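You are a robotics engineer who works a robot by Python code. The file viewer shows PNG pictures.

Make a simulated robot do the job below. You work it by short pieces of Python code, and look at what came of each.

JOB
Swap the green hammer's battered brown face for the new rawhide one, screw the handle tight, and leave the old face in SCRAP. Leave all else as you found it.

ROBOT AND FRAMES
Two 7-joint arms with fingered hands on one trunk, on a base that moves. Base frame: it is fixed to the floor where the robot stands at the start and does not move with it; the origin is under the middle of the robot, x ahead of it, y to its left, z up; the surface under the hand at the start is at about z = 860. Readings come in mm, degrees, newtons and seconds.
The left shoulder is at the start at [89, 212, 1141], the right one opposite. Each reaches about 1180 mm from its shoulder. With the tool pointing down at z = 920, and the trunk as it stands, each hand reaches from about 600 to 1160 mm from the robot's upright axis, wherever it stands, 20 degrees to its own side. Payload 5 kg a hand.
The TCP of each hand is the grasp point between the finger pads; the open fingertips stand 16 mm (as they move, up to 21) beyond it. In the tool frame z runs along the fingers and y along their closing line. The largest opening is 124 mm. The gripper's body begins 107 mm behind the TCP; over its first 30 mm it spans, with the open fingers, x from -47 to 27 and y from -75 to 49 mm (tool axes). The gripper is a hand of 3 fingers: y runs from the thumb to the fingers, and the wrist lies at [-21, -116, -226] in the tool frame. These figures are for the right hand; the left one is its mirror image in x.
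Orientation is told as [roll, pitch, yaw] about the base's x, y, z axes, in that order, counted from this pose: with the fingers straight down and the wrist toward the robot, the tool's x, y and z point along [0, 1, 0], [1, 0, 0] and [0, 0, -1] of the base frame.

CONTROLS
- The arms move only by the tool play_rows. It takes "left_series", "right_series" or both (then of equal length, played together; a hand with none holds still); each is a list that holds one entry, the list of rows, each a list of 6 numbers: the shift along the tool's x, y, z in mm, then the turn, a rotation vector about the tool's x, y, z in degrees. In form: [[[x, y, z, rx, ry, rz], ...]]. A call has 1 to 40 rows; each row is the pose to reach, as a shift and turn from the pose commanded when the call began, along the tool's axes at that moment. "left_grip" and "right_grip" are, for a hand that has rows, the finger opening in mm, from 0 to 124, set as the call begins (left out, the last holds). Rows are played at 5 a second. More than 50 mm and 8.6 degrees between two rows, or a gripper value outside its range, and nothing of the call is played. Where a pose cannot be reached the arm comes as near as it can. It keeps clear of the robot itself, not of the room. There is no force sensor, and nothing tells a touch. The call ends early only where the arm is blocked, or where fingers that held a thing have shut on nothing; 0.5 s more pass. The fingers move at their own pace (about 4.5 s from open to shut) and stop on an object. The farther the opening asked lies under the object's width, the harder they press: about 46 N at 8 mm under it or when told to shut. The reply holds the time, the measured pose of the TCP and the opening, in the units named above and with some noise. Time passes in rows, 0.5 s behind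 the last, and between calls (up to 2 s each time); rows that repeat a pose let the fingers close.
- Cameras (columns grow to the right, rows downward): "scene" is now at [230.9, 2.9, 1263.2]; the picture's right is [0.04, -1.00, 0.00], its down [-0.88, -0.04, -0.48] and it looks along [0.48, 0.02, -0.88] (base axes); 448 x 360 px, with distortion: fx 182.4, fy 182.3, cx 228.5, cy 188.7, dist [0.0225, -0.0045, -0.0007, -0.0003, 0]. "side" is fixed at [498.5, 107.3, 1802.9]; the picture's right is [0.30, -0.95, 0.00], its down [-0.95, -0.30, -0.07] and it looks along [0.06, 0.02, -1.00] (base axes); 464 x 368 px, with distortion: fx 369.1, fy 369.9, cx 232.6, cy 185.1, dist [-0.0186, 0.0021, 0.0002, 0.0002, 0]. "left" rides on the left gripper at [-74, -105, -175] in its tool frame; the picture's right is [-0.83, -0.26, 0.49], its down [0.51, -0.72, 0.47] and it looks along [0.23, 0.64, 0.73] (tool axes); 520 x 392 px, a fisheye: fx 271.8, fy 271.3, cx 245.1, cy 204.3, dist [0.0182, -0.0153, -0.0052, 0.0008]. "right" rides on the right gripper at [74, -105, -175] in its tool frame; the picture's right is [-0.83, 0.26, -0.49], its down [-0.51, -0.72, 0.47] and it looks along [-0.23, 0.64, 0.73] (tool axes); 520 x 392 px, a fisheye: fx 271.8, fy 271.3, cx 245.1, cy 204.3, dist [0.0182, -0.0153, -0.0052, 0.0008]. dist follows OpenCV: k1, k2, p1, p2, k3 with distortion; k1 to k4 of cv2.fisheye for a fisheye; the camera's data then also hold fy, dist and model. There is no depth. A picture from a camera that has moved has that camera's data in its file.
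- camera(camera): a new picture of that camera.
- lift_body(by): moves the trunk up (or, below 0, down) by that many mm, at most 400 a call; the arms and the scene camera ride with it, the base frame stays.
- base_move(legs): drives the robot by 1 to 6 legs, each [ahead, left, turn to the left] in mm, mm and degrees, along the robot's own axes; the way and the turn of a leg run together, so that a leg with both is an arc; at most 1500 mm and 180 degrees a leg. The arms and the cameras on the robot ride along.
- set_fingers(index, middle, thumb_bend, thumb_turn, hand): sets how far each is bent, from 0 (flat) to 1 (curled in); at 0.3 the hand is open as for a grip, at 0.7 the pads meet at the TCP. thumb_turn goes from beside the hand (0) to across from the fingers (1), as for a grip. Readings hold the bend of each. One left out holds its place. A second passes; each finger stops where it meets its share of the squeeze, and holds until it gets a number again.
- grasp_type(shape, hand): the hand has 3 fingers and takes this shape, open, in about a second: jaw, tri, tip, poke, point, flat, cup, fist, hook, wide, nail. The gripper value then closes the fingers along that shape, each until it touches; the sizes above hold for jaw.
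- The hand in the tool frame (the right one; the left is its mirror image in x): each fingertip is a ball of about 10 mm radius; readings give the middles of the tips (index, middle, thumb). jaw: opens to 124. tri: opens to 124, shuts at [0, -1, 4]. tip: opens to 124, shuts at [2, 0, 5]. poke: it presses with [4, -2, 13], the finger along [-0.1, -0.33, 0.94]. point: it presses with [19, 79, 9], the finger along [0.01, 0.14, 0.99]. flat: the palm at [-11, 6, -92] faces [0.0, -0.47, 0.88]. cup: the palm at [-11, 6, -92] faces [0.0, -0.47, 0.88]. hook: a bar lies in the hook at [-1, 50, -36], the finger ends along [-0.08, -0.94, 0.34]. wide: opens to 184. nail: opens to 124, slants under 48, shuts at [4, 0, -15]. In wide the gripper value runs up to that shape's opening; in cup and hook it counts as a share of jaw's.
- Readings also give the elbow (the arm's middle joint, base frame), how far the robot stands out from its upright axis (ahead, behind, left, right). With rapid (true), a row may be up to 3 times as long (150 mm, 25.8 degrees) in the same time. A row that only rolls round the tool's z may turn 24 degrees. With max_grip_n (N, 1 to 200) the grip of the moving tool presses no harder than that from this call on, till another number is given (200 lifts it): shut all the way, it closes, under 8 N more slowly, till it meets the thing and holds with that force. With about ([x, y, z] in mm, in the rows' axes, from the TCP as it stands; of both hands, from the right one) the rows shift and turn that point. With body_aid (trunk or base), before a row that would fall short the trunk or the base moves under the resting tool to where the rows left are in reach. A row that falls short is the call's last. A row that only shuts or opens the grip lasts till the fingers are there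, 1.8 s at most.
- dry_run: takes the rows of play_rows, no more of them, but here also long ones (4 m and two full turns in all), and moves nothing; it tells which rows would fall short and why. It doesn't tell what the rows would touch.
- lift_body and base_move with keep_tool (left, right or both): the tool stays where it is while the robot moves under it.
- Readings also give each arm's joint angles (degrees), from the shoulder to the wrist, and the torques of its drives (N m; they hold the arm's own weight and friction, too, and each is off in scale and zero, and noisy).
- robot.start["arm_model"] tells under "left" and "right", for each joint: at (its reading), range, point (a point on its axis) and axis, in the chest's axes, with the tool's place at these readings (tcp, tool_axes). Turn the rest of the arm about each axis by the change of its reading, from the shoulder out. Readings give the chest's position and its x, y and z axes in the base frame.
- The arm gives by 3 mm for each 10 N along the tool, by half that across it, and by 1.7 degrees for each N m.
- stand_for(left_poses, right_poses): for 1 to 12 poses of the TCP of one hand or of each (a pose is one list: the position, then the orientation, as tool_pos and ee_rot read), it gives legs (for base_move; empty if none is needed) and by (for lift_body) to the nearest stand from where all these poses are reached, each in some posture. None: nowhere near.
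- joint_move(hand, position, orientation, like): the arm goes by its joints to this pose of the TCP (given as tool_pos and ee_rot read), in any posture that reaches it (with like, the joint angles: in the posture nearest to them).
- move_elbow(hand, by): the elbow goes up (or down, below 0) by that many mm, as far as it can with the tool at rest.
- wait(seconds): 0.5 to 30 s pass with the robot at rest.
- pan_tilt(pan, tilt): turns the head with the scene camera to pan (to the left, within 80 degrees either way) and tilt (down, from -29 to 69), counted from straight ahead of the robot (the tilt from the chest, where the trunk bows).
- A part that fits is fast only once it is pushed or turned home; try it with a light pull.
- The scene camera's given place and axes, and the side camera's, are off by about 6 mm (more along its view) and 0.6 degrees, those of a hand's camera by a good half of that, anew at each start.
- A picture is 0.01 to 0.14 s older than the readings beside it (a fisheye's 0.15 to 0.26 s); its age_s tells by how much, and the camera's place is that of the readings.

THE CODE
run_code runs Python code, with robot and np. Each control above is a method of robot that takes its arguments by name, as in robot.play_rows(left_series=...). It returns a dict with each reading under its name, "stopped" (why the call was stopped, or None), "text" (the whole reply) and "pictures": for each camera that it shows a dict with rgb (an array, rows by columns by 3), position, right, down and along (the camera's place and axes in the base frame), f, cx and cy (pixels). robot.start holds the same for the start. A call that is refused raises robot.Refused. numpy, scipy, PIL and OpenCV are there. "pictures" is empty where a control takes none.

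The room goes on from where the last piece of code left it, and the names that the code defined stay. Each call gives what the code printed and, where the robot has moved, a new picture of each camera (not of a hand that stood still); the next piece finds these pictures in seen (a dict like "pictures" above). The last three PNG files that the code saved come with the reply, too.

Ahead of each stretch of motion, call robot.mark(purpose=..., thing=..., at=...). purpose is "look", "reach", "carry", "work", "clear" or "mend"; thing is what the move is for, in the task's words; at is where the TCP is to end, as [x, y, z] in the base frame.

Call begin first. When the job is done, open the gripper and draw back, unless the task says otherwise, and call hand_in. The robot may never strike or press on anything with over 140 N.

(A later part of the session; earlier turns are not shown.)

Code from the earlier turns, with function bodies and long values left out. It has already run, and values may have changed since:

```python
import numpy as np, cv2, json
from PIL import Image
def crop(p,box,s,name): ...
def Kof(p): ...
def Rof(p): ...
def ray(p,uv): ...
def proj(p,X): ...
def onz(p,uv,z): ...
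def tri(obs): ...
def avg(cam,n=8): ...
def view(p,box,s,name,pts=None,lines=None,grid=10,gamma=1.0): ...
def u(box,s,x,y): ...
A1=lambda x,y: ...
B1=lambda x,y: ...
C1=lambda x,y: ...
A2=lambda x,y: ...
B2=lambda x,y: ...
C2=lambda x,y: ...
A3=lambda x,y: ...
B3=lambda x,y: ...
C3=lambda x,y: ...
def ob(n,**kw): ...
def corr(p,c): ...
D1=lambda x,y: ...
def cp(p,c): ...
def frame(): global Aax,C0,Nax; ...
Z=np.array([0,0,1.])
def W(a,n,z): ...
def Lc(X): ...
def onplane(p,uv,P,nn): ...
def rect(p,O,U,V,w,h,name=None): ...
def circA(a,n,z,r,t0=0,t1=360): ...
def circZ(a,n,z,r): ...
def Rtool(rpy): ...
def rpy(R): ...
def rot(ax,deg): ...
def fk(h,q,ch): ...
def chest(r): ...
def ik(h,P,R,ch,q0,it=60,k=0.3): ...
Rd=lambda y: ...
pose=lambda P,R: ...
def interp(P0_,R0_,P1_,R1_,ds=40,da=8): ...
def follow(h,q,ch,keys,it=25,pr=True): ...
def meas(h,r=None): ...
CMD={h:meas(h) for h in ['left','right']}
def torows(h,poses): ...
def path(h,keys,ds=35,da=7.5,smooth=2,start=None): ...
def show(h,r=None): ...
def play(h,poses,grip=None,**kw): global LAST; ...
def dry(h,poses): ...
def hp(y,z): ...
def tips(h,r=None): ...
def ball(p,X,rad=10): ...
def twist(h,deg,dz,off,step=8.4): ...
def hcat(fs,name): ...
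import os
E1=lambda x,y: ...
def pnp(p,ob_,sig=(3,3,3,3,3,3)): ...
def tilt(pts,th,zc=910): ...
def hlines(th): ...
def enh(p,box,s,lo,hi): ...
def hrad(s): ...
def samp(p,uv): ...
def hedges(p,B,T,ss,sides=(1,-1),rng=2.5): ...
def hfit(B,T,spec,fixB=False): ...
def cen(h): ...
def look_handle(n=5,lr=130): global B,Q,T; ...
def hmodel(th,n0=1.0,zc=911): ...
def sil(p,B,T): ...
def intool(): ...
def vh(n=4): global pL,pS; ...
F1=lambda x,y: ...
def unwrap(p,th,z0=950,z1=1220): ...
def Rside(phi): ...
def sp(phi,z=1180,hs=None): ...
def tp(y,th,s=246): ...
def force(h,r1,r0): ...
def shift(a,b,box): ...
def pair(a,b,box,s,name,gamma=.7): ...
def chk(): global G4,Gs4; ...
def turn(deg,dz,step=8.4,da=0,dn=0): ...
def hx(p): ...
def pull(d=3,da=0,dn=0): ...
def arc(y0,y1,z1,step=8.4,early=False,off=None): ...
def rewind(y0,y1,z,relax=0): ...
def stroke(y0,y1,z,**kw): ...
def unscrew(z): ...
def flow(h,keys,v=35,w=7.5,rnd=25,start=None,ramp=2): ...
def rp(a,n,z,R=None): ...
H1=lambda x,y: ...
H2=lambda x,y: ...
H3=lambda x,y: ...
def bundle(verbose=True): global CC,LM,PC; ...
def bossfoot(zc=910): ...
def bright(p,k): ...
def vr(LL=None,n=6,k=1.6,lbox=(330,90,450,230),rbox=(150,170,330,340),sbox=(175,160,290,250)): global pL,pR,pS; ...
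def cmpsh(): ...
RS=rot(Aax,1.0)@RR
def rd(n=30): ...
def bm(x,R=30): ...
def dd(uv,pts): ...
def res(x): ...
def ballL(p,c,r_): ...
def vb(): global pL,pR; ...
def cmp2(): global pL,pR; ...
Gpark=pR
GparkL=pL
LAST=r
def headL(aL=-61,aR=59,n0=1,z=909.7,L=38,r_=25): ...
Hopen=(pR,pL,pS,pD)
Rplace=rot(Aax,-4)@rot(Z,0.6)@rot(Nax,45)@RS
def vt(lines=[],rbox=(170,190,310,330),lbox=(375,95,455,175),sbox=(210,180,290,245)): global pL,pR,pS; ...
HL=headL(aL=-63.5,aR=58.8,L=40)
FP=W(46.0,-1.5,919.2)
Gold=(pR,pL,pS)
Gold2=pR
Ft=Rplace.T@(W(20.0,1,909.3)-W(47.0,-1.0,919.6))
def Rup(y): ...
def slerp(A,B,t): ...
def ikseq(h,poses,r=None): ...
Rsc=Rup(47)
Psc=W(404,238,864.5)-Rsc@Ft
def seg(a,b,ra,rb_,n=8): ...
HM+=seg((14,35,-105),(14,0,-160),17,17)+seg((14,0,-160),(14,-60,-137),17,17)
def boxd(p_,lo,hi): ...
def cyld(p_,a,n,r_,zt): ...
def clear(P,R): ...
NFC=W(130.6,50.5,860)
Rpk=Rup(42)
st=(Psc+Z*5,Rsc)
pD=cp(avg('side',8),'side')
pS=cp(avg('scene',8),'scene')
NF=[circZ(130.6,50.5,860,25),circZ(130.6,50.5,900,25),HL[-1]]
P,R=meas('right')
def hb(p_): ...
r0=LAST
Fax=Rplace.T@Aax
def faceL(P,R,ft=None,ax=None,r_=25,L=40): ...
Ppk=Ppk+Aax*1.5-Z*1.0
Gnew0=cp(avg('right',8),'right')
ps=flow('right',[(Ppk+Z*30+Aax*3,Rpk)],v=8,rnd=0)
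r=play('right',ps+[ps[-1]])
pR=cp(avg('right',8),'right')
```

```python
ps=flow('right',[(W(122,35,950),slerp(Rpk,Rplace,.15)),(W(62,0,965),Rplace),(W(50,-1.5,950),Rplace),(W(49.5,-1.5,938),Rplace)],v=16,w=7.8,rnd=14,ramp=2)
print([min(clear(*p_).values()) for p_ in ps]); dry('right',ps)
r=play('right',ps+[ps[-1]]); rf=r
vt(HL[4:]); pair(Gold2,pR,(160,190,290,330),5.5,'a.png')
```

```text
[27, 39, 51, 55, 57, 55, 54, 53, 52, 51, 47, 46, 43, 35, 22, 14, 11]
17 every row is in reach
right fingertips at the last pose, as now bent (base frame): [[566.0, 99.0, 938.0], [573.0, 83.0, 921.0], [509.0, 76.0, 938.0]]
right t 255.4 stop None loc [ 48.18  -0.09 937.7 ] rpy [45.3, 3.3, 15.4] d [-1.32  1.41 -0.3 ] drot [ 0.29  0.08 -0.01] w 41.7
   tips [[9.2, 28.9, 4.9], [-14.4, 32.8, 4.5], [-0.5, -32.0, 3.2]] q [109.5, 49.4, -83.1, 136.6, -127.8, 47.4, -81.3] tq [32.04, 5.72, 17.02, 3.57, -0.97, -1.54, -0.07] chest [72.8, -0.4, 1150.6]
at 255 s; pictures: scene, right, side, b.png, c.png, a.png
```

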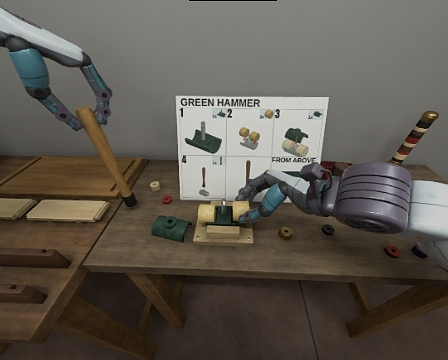

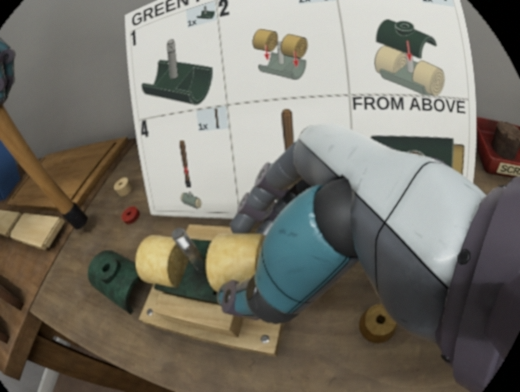

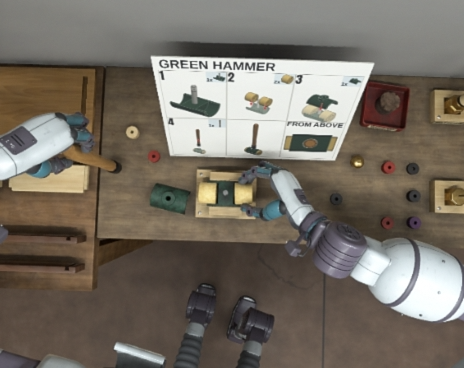

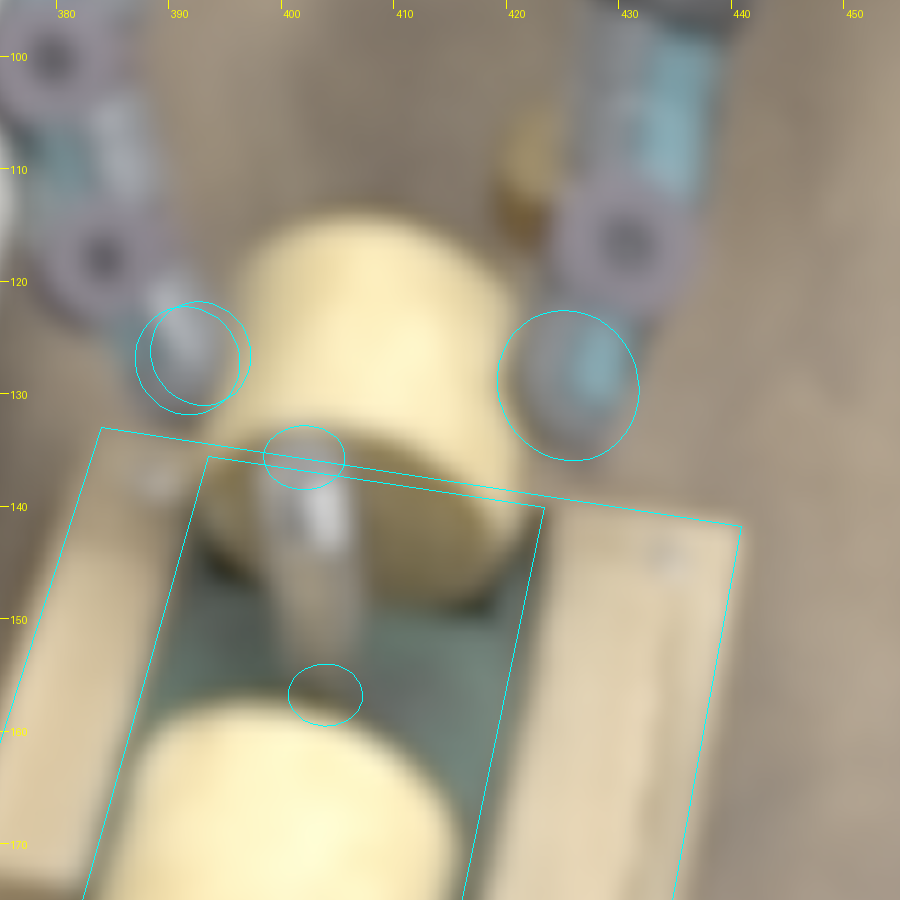

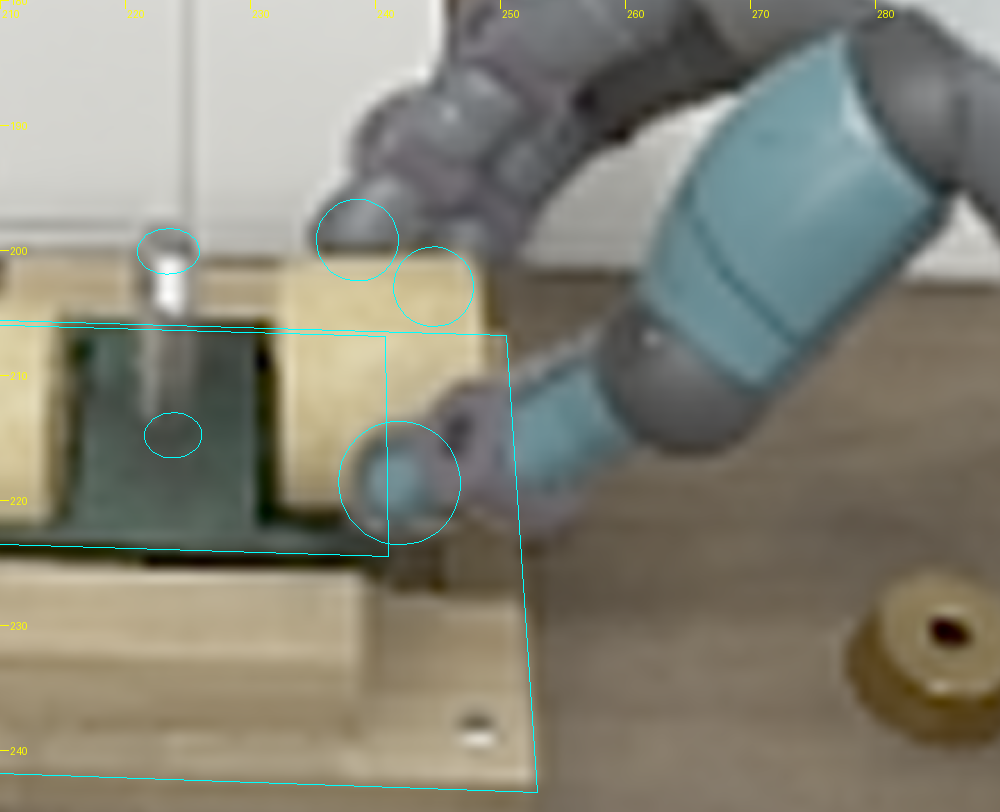

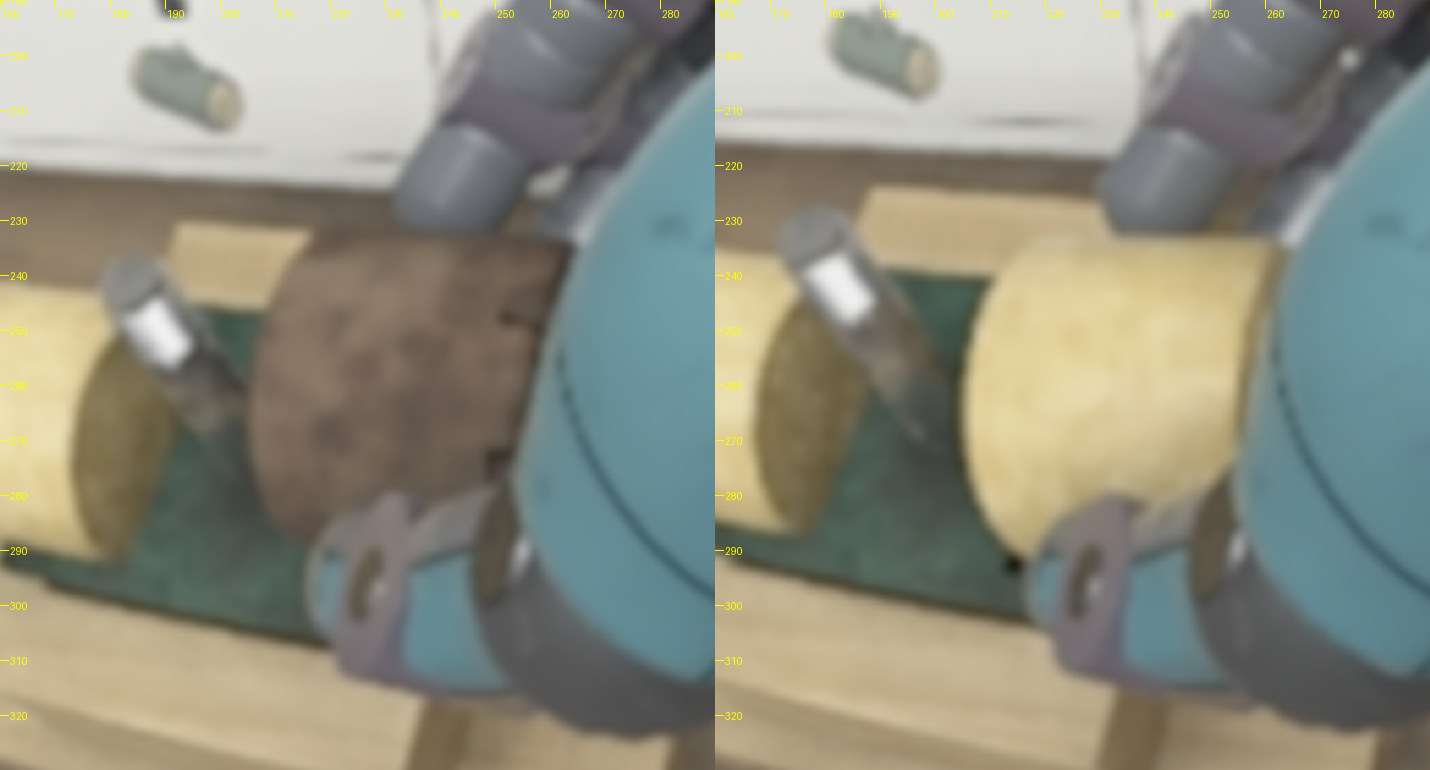

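```python
Rp2=rot(Z,-2.3)@Rplace
ps=flow('right',[(W(48.5,-2.3,920.5),Rp2)],v=4,rnd=0)+[(W(47,-2.3,919.5),Rp2),(W(45.5,-2.3,919),Rp2),(W(44.5,-2.3,918.6),Rp2),(W(44,-2.3,918.6),Rp2)]
r=play('right',ps+[ps[-1]]); force('right',r,rf); print([Lc(t).round(1) for t in tips('right')])
vt(HL[2:]); pair(Gold[0],pR,(160,190,290,330),5.5,'a.png')
```

```text
right t 257.9 stop None loc [ 46.67  -1.43 921.5 ] rpy [45.3, 2.9, 13.5] d [2.67 0.87 2.9 ] drot [ 0.39 -0.32  0.39] w 43.7
   tips [[9.1, 28.2, 3.1], [-16.0, 31.7, 5.2], [0.1, -32.1, 3.2]] q [106.8, 48.8, -83.0, 137.2, -132.9, 48.8, -78.2] tq [28.29, 4.49, 12.18, 4.31, -0.59, -0.64, 0.02] chest [71.1, -0.7, 1151.3]
dtq [-3.75 -1.23 -4.84  0.74  0.38  0.9   0.09] F(a,n,z) by hand [-4.16  1.58 -7.87] Mz(tool) 0.29
[array([ 39.1,  27.2, 924.4]), array([ 55.3,  29.2, 904.9]), array([ 43.2, -33.5, 920.9])]
at 258 s; pictures: scene, right, side, b.png, c.png, a.png
```

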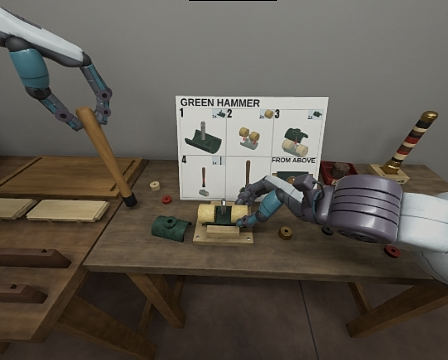

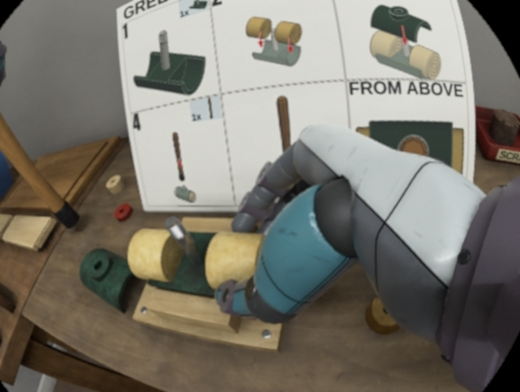

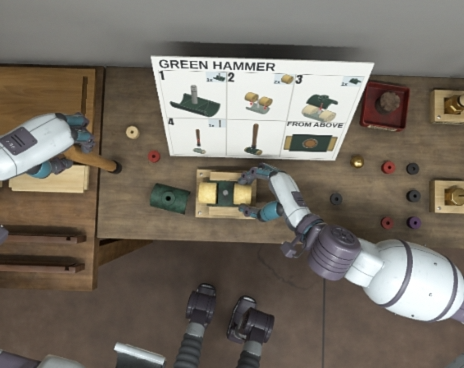

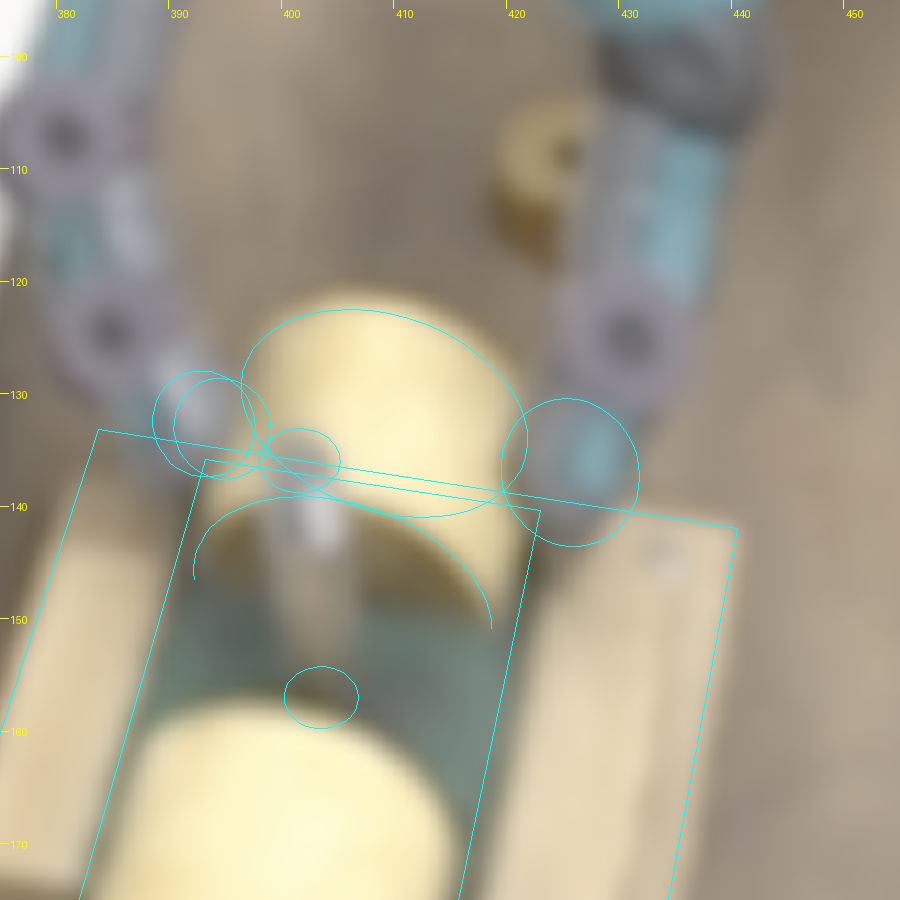

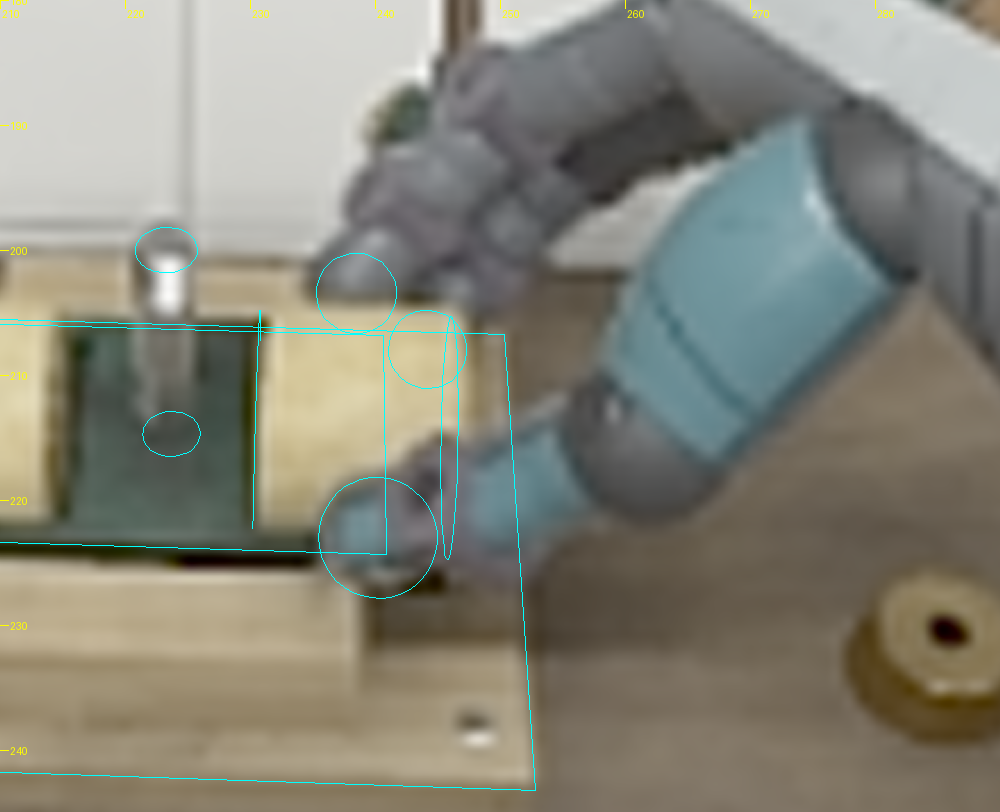

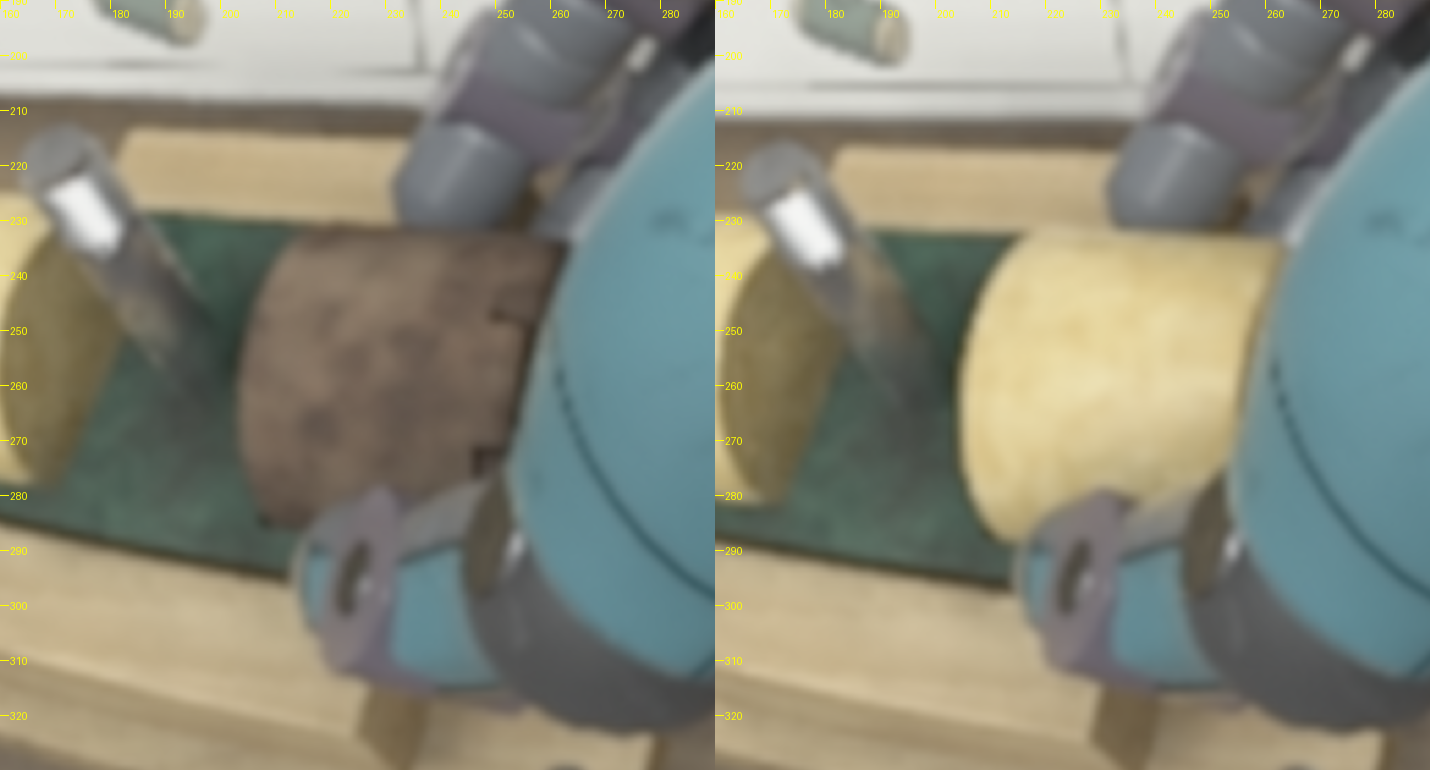

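```python
P2=W(-60,-32,1005)
robot.mark(purpose='clear',thing="new rawhide face",at=list(P2))
st=(W(45.5,-2.3,920.3),Rp2)
ps=[CMD['right'],CMD['right'],(W(44.7,-2.3,919.4),Rp2),st,st]+flow('right',[(W(56,-3,960),Rp2),(W(35,-10,1000),slerp(Rp2,RS,.4)),(P2,RS)],v=20,rnd=16,ramp=3,start=st)
r=play('right',ps,grip=110)
r=robot.grasp_type(shape='tip',hand='right'); LAST=r; print(r['right_fingertips'],r['stopped'])
pR=cp(avg('right',10),'right'); pL=cp(avg('left',10),'left'); pS=cp(avg('scene',10),'scene'); pD=cp(avg('side',10),'side')
pair(Hopen[3],pD,(192,166,262,221),10,'a.png'); pair(Hopen[2],pS,(188,192,258,247),10,'b.png'); view(pR,(100,160,330,360),5,'c.png',gamma=.7)
```

```text
right t 263.6 stop None loc [ -60.55  -31.05 1005.  ] rpy [0.0, -0.8, 15.5] d [-0.55  0.95  0.  ] drot [-0.05  0.19 -0.  ] w 109.5
   tips [[7.8, 65.3, 4.8], [-16.1, 65.3, 5.7], [-0.9, -64.7, 2.7]] q [138.2, 12.1, -87.8, 130.7, -112.5, 93.5, -76.7] tq [35.24, 5.31, 15.7, -4.39, -1.78, 0.26, 0.23] chest [72.4, -0.3, 1149.9]
[[1.4, 71.4, 3.3], [-13.1, -4.0, -54.5], [0.4, -71.8, 2.1]] None
at 268 s; pictures: scene, right, side, a.png, b.png, c.png
```

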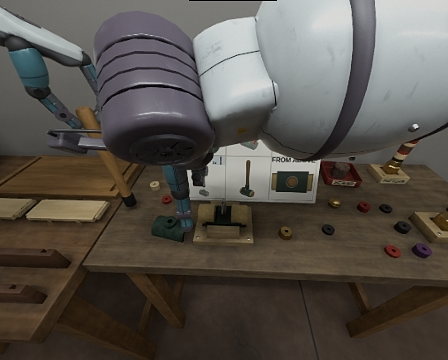

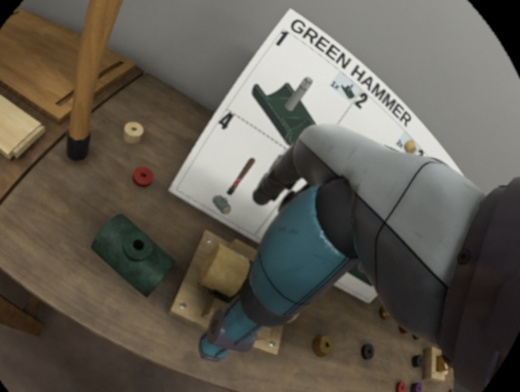

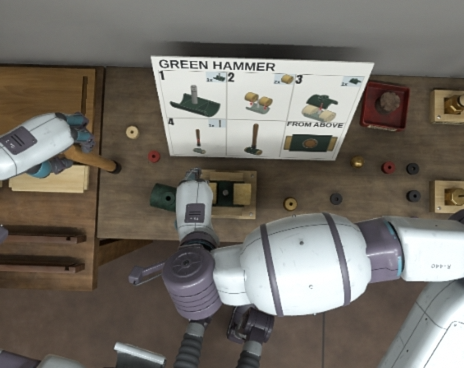

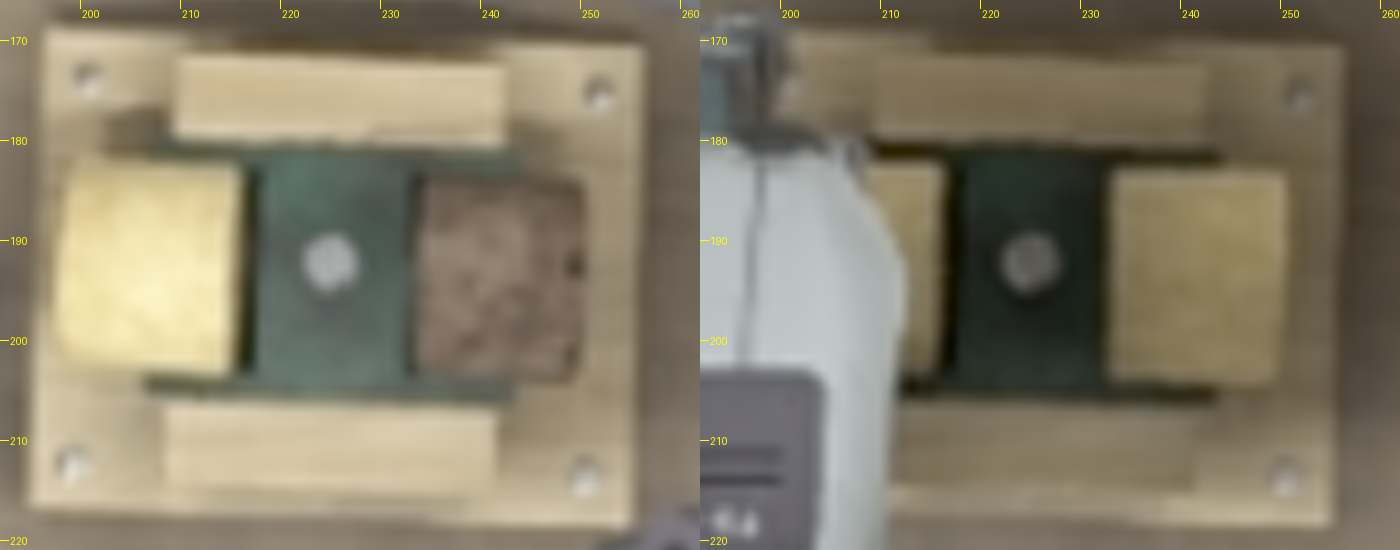

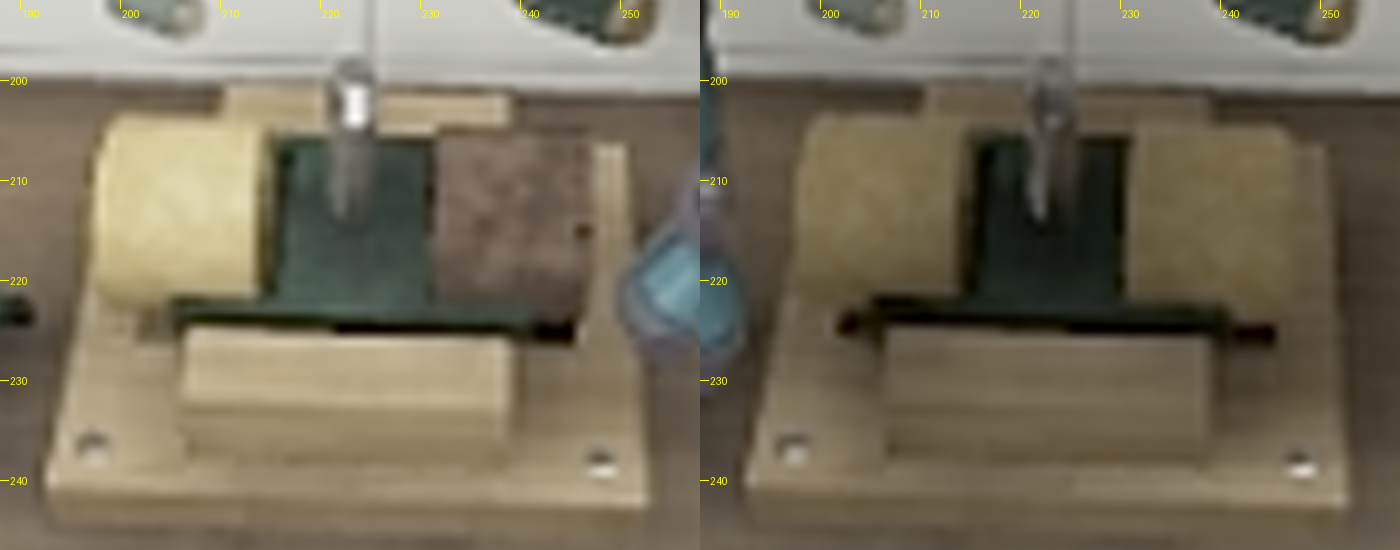

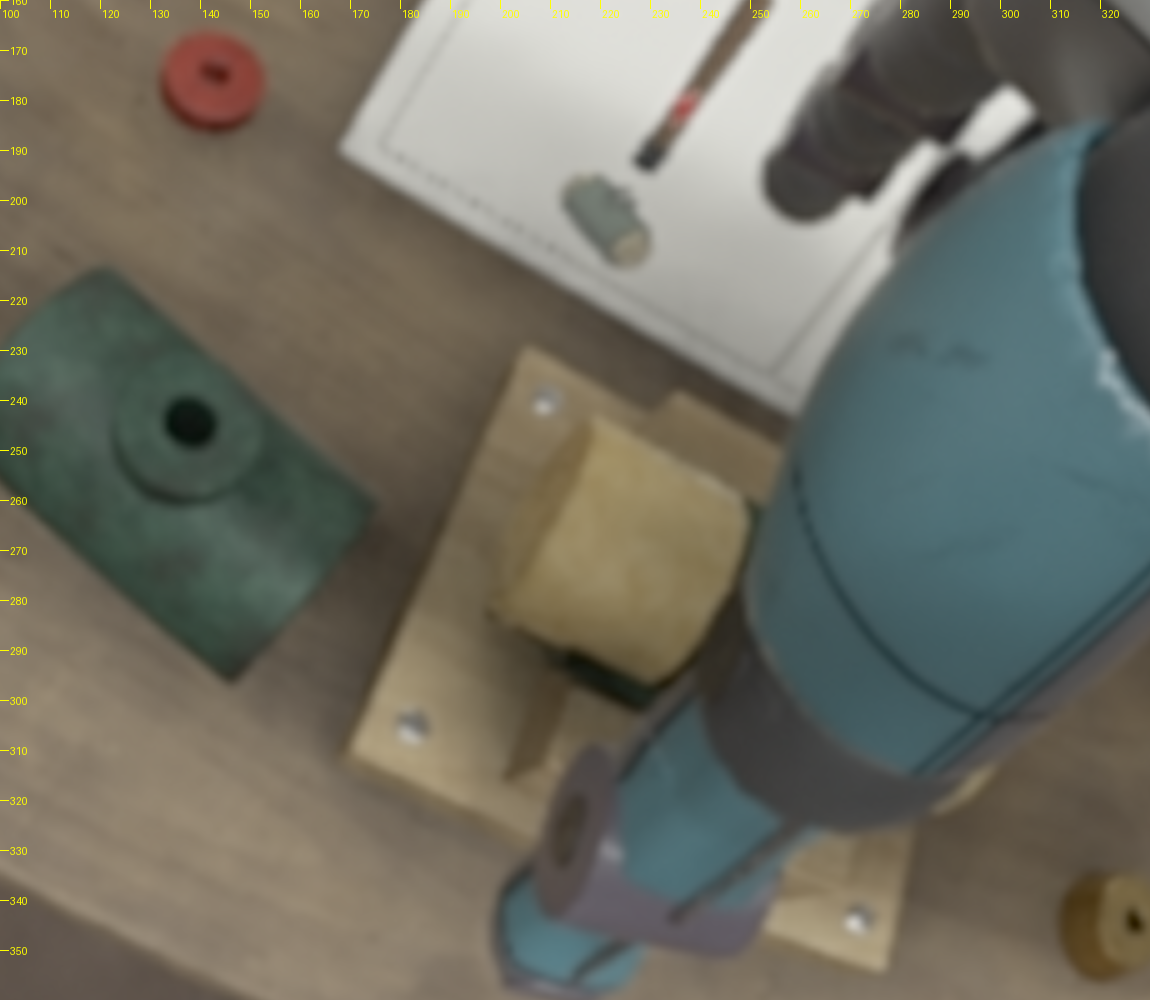

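```python
Gpk2=pR
robot.mark(purpose='mend',thing="the hammer's other face, crept out of its seat",at=list(W(-64.5,-32,905)))
ps=flow('right',[(W(-80,-32,965),RS),(W(-80,-32,905),RS)],v=8,rnd=10)
r=play('right',ps,grip=46); r0=r
ps=flow('right',[(W(-64.5,-32,905),RS)],v=2.2,rnd=0)
r=play('right',ps+[ps[-1]]); force('right',r,r0); print([Lc(t).round(1) for t in tips('right')])
pR=cp(avg('right',10),'right'); pL=cp(avg('left',10),'left'); pS=cp(avg('scene',10),'scene'); pD=cp(avg('side',10),'side')
pair(Hopen[3],bright(pD,1.5),(192,166,262,221),10,'a.png'); pair(Hopen[2],bright(pS,1.5),(188,192,258,247),10,'b.png'); view(pR,(100,160,330,360),5,'c.png',gamma=.6)
```

```text
right t 272.2 stop None loc [-82.56 -30.34 907.2 ] rpy [-0.1, -1.3, 15.6] d [-2.56  1.66  2.2 ] drot [-0.02 -0.32  0.1 ] w 46.3
   tips [[-0.3, 33.1, 4.7], [-12.5, -4.2, -56.4], [0.3, -33.9, 3.9]] q [131.8, 7.8, -97.2, 130.2, -124.1, 92.0, -71.4] tq [32.33, 4.58, 12.76, -0.76, -0.6, 0.69, 0.1] chest [72.0, -0.2, 1150.0]
right t 274.6 stop None loc [-66.28 -29.25 909.6 ] rpy [-0.3, -1.7, 15.7] d [-1.78  2.75  4.6 ] drot [-0.1  -0.75  0.19] w 46.3
   tips [[-0.3, 33.1, 4.7], [-12.7, -4.1, -56.7], [0.3, -33.9, 3.9]] q [132.1, 9.8, -97.3, 131.6, -124.5, 91.8, -71.9] tq [29.87, 2.4, 11.44, 0.06, 0.31, 0.32, 0.02] chest [71.8, 0.4, 1148.8]
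dtq [-2.46 -2.18 -1.32  0.82  0.91 -0.37 -0.08] F(a,n,z) by hand [-0.56 -2.34 -3.7 ] Mz(tool) -0.01
[array([-66.1,   4. , 905.9]), array([-53.9, -35. , 966.2]), array([-66.4, -63. , 904.7])]
at 275 s; pictures: scene, right, side, a.png, b.png, c.png
```

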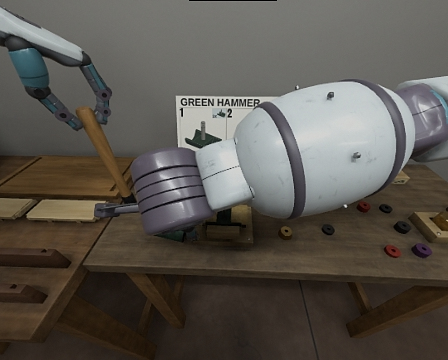

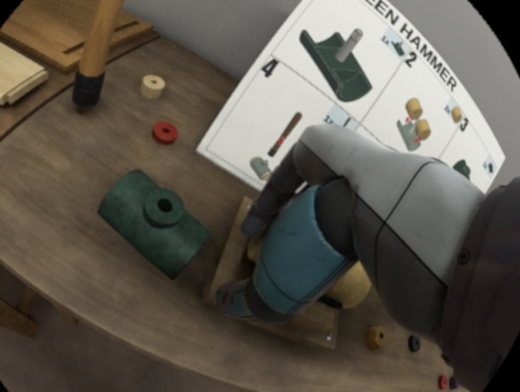

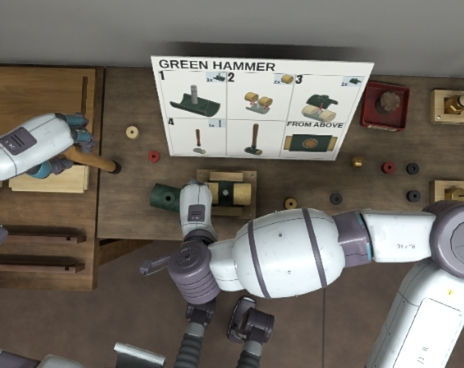

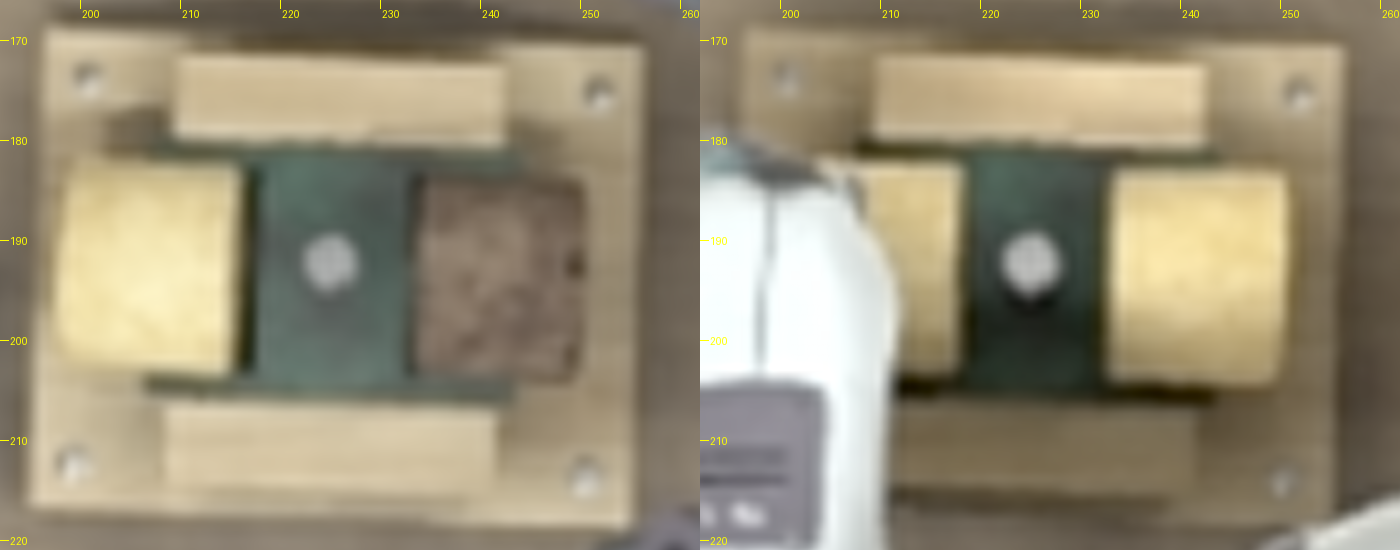

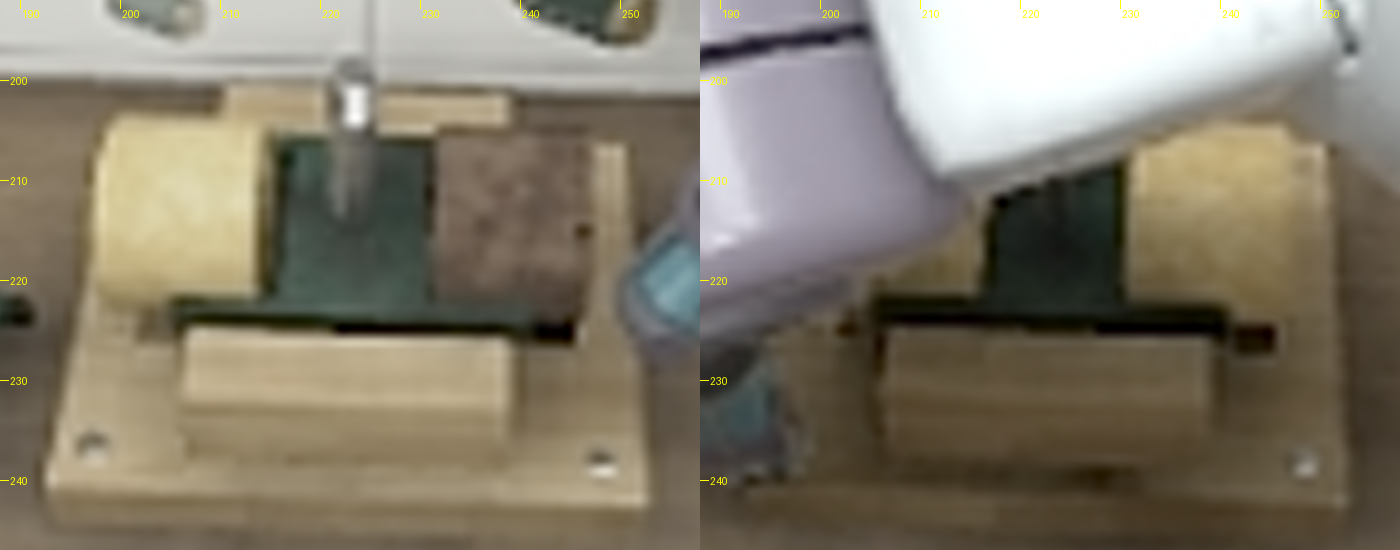

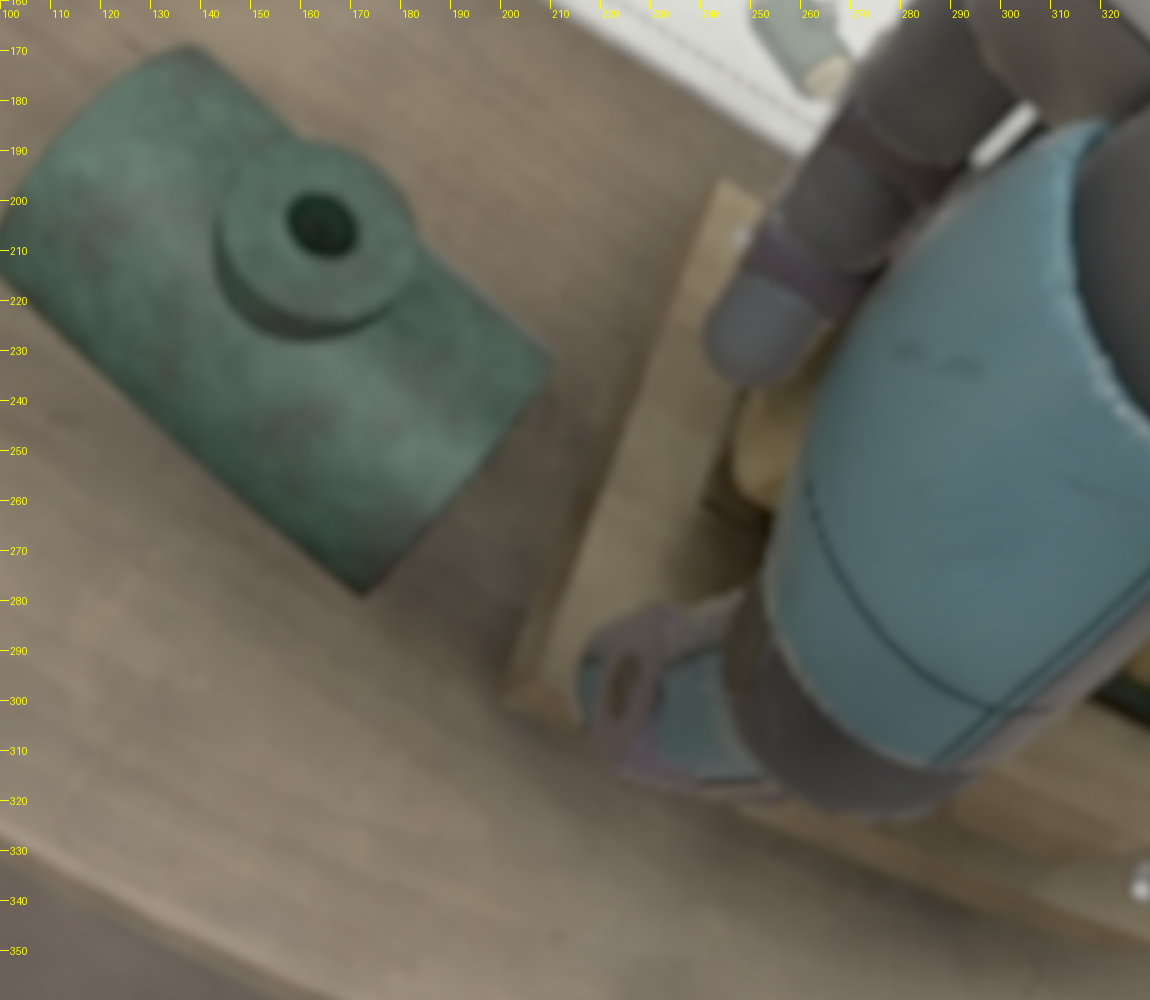

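```python
for p_,uv,z in ((pR,(164.5,205),894),(Gpk2,(138,244.5),894),(Hopen[1],(392.3,235.5),894),(pR,(172,279.2),860),(Gpk2,(146,296.7),860)): print(Lc(onz(p_,uv,z)).round(1))
RG=rot(Z,-16)@RS
SG=W(-140,-15,895.6)
robot.mark(purpose='reach',thing="upper shell of the green hammer's head",at=list(SG))
ps=[(W(-65.5,-31.5,908),RS),(W(-66.5,-31,912),RS),(W(-68,-31,917),RS)]
ps+=flow('right',[(W(-78,-29,935),RS),(W(-132,-16,935),RG),(W(-140,-15,915),RG),(SG,RG)],v=9,rnd=12,start=ps[-1],ramp=2)
r=play('right',ps+[ps[-1]]); rf=r; print([Lc(t).round(1) for t in tips('right')])
pR=cp(avg('right',10),'right'); pL=cp(avg('left',10),'left'); pD=cp(avg('side',10),'side')
pair(bright(Gpark,2),bright(pR,2),(160,200,280,330),6,'a.png'); pair(GparkL,pL,(350,200,435,285),8,'b.png',gamma=.5); pair(Hopen[3],bright(pD,1.5),(192,166,262,221),10,'c.png')
```

```text
[-141.2  -12.4  894. ]
[-140.7  -13.1  894. ]
[-139.6  -13.7  894. ]
[-104.5  -52.7  860. ]
[-104.4  -52.7  860. ]
right t 279.4 stop None loc [-140.63  -13.71  894.1 ] rpy [0.1, -0.7, -0.4] d [-0.63  1.29 -1.5 ] drot [0.1 0.3 0.1] w 46.3
   tips [[-0.3, 33.1, 4.7], [-13.2, -4.1, -56.6], [0.3, -33.9, 3.9]] q [130.6, -3.7, -97.1, 119.5, -119.2, 100.9, -57.4] tq [34.74, 4.3, 16.31, -0.25, -1.6, 0.67, 0.12] chest [73.5, 0.8, 1150.5]
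[array([-131.3,   18.1,  889.8]), array([-129.2,  -22. ,  950.6]), array([-150.2,  -46.2,  889.8])]
at 279 s; pictures: scene, right, side, a.png, b.png, c.png
```

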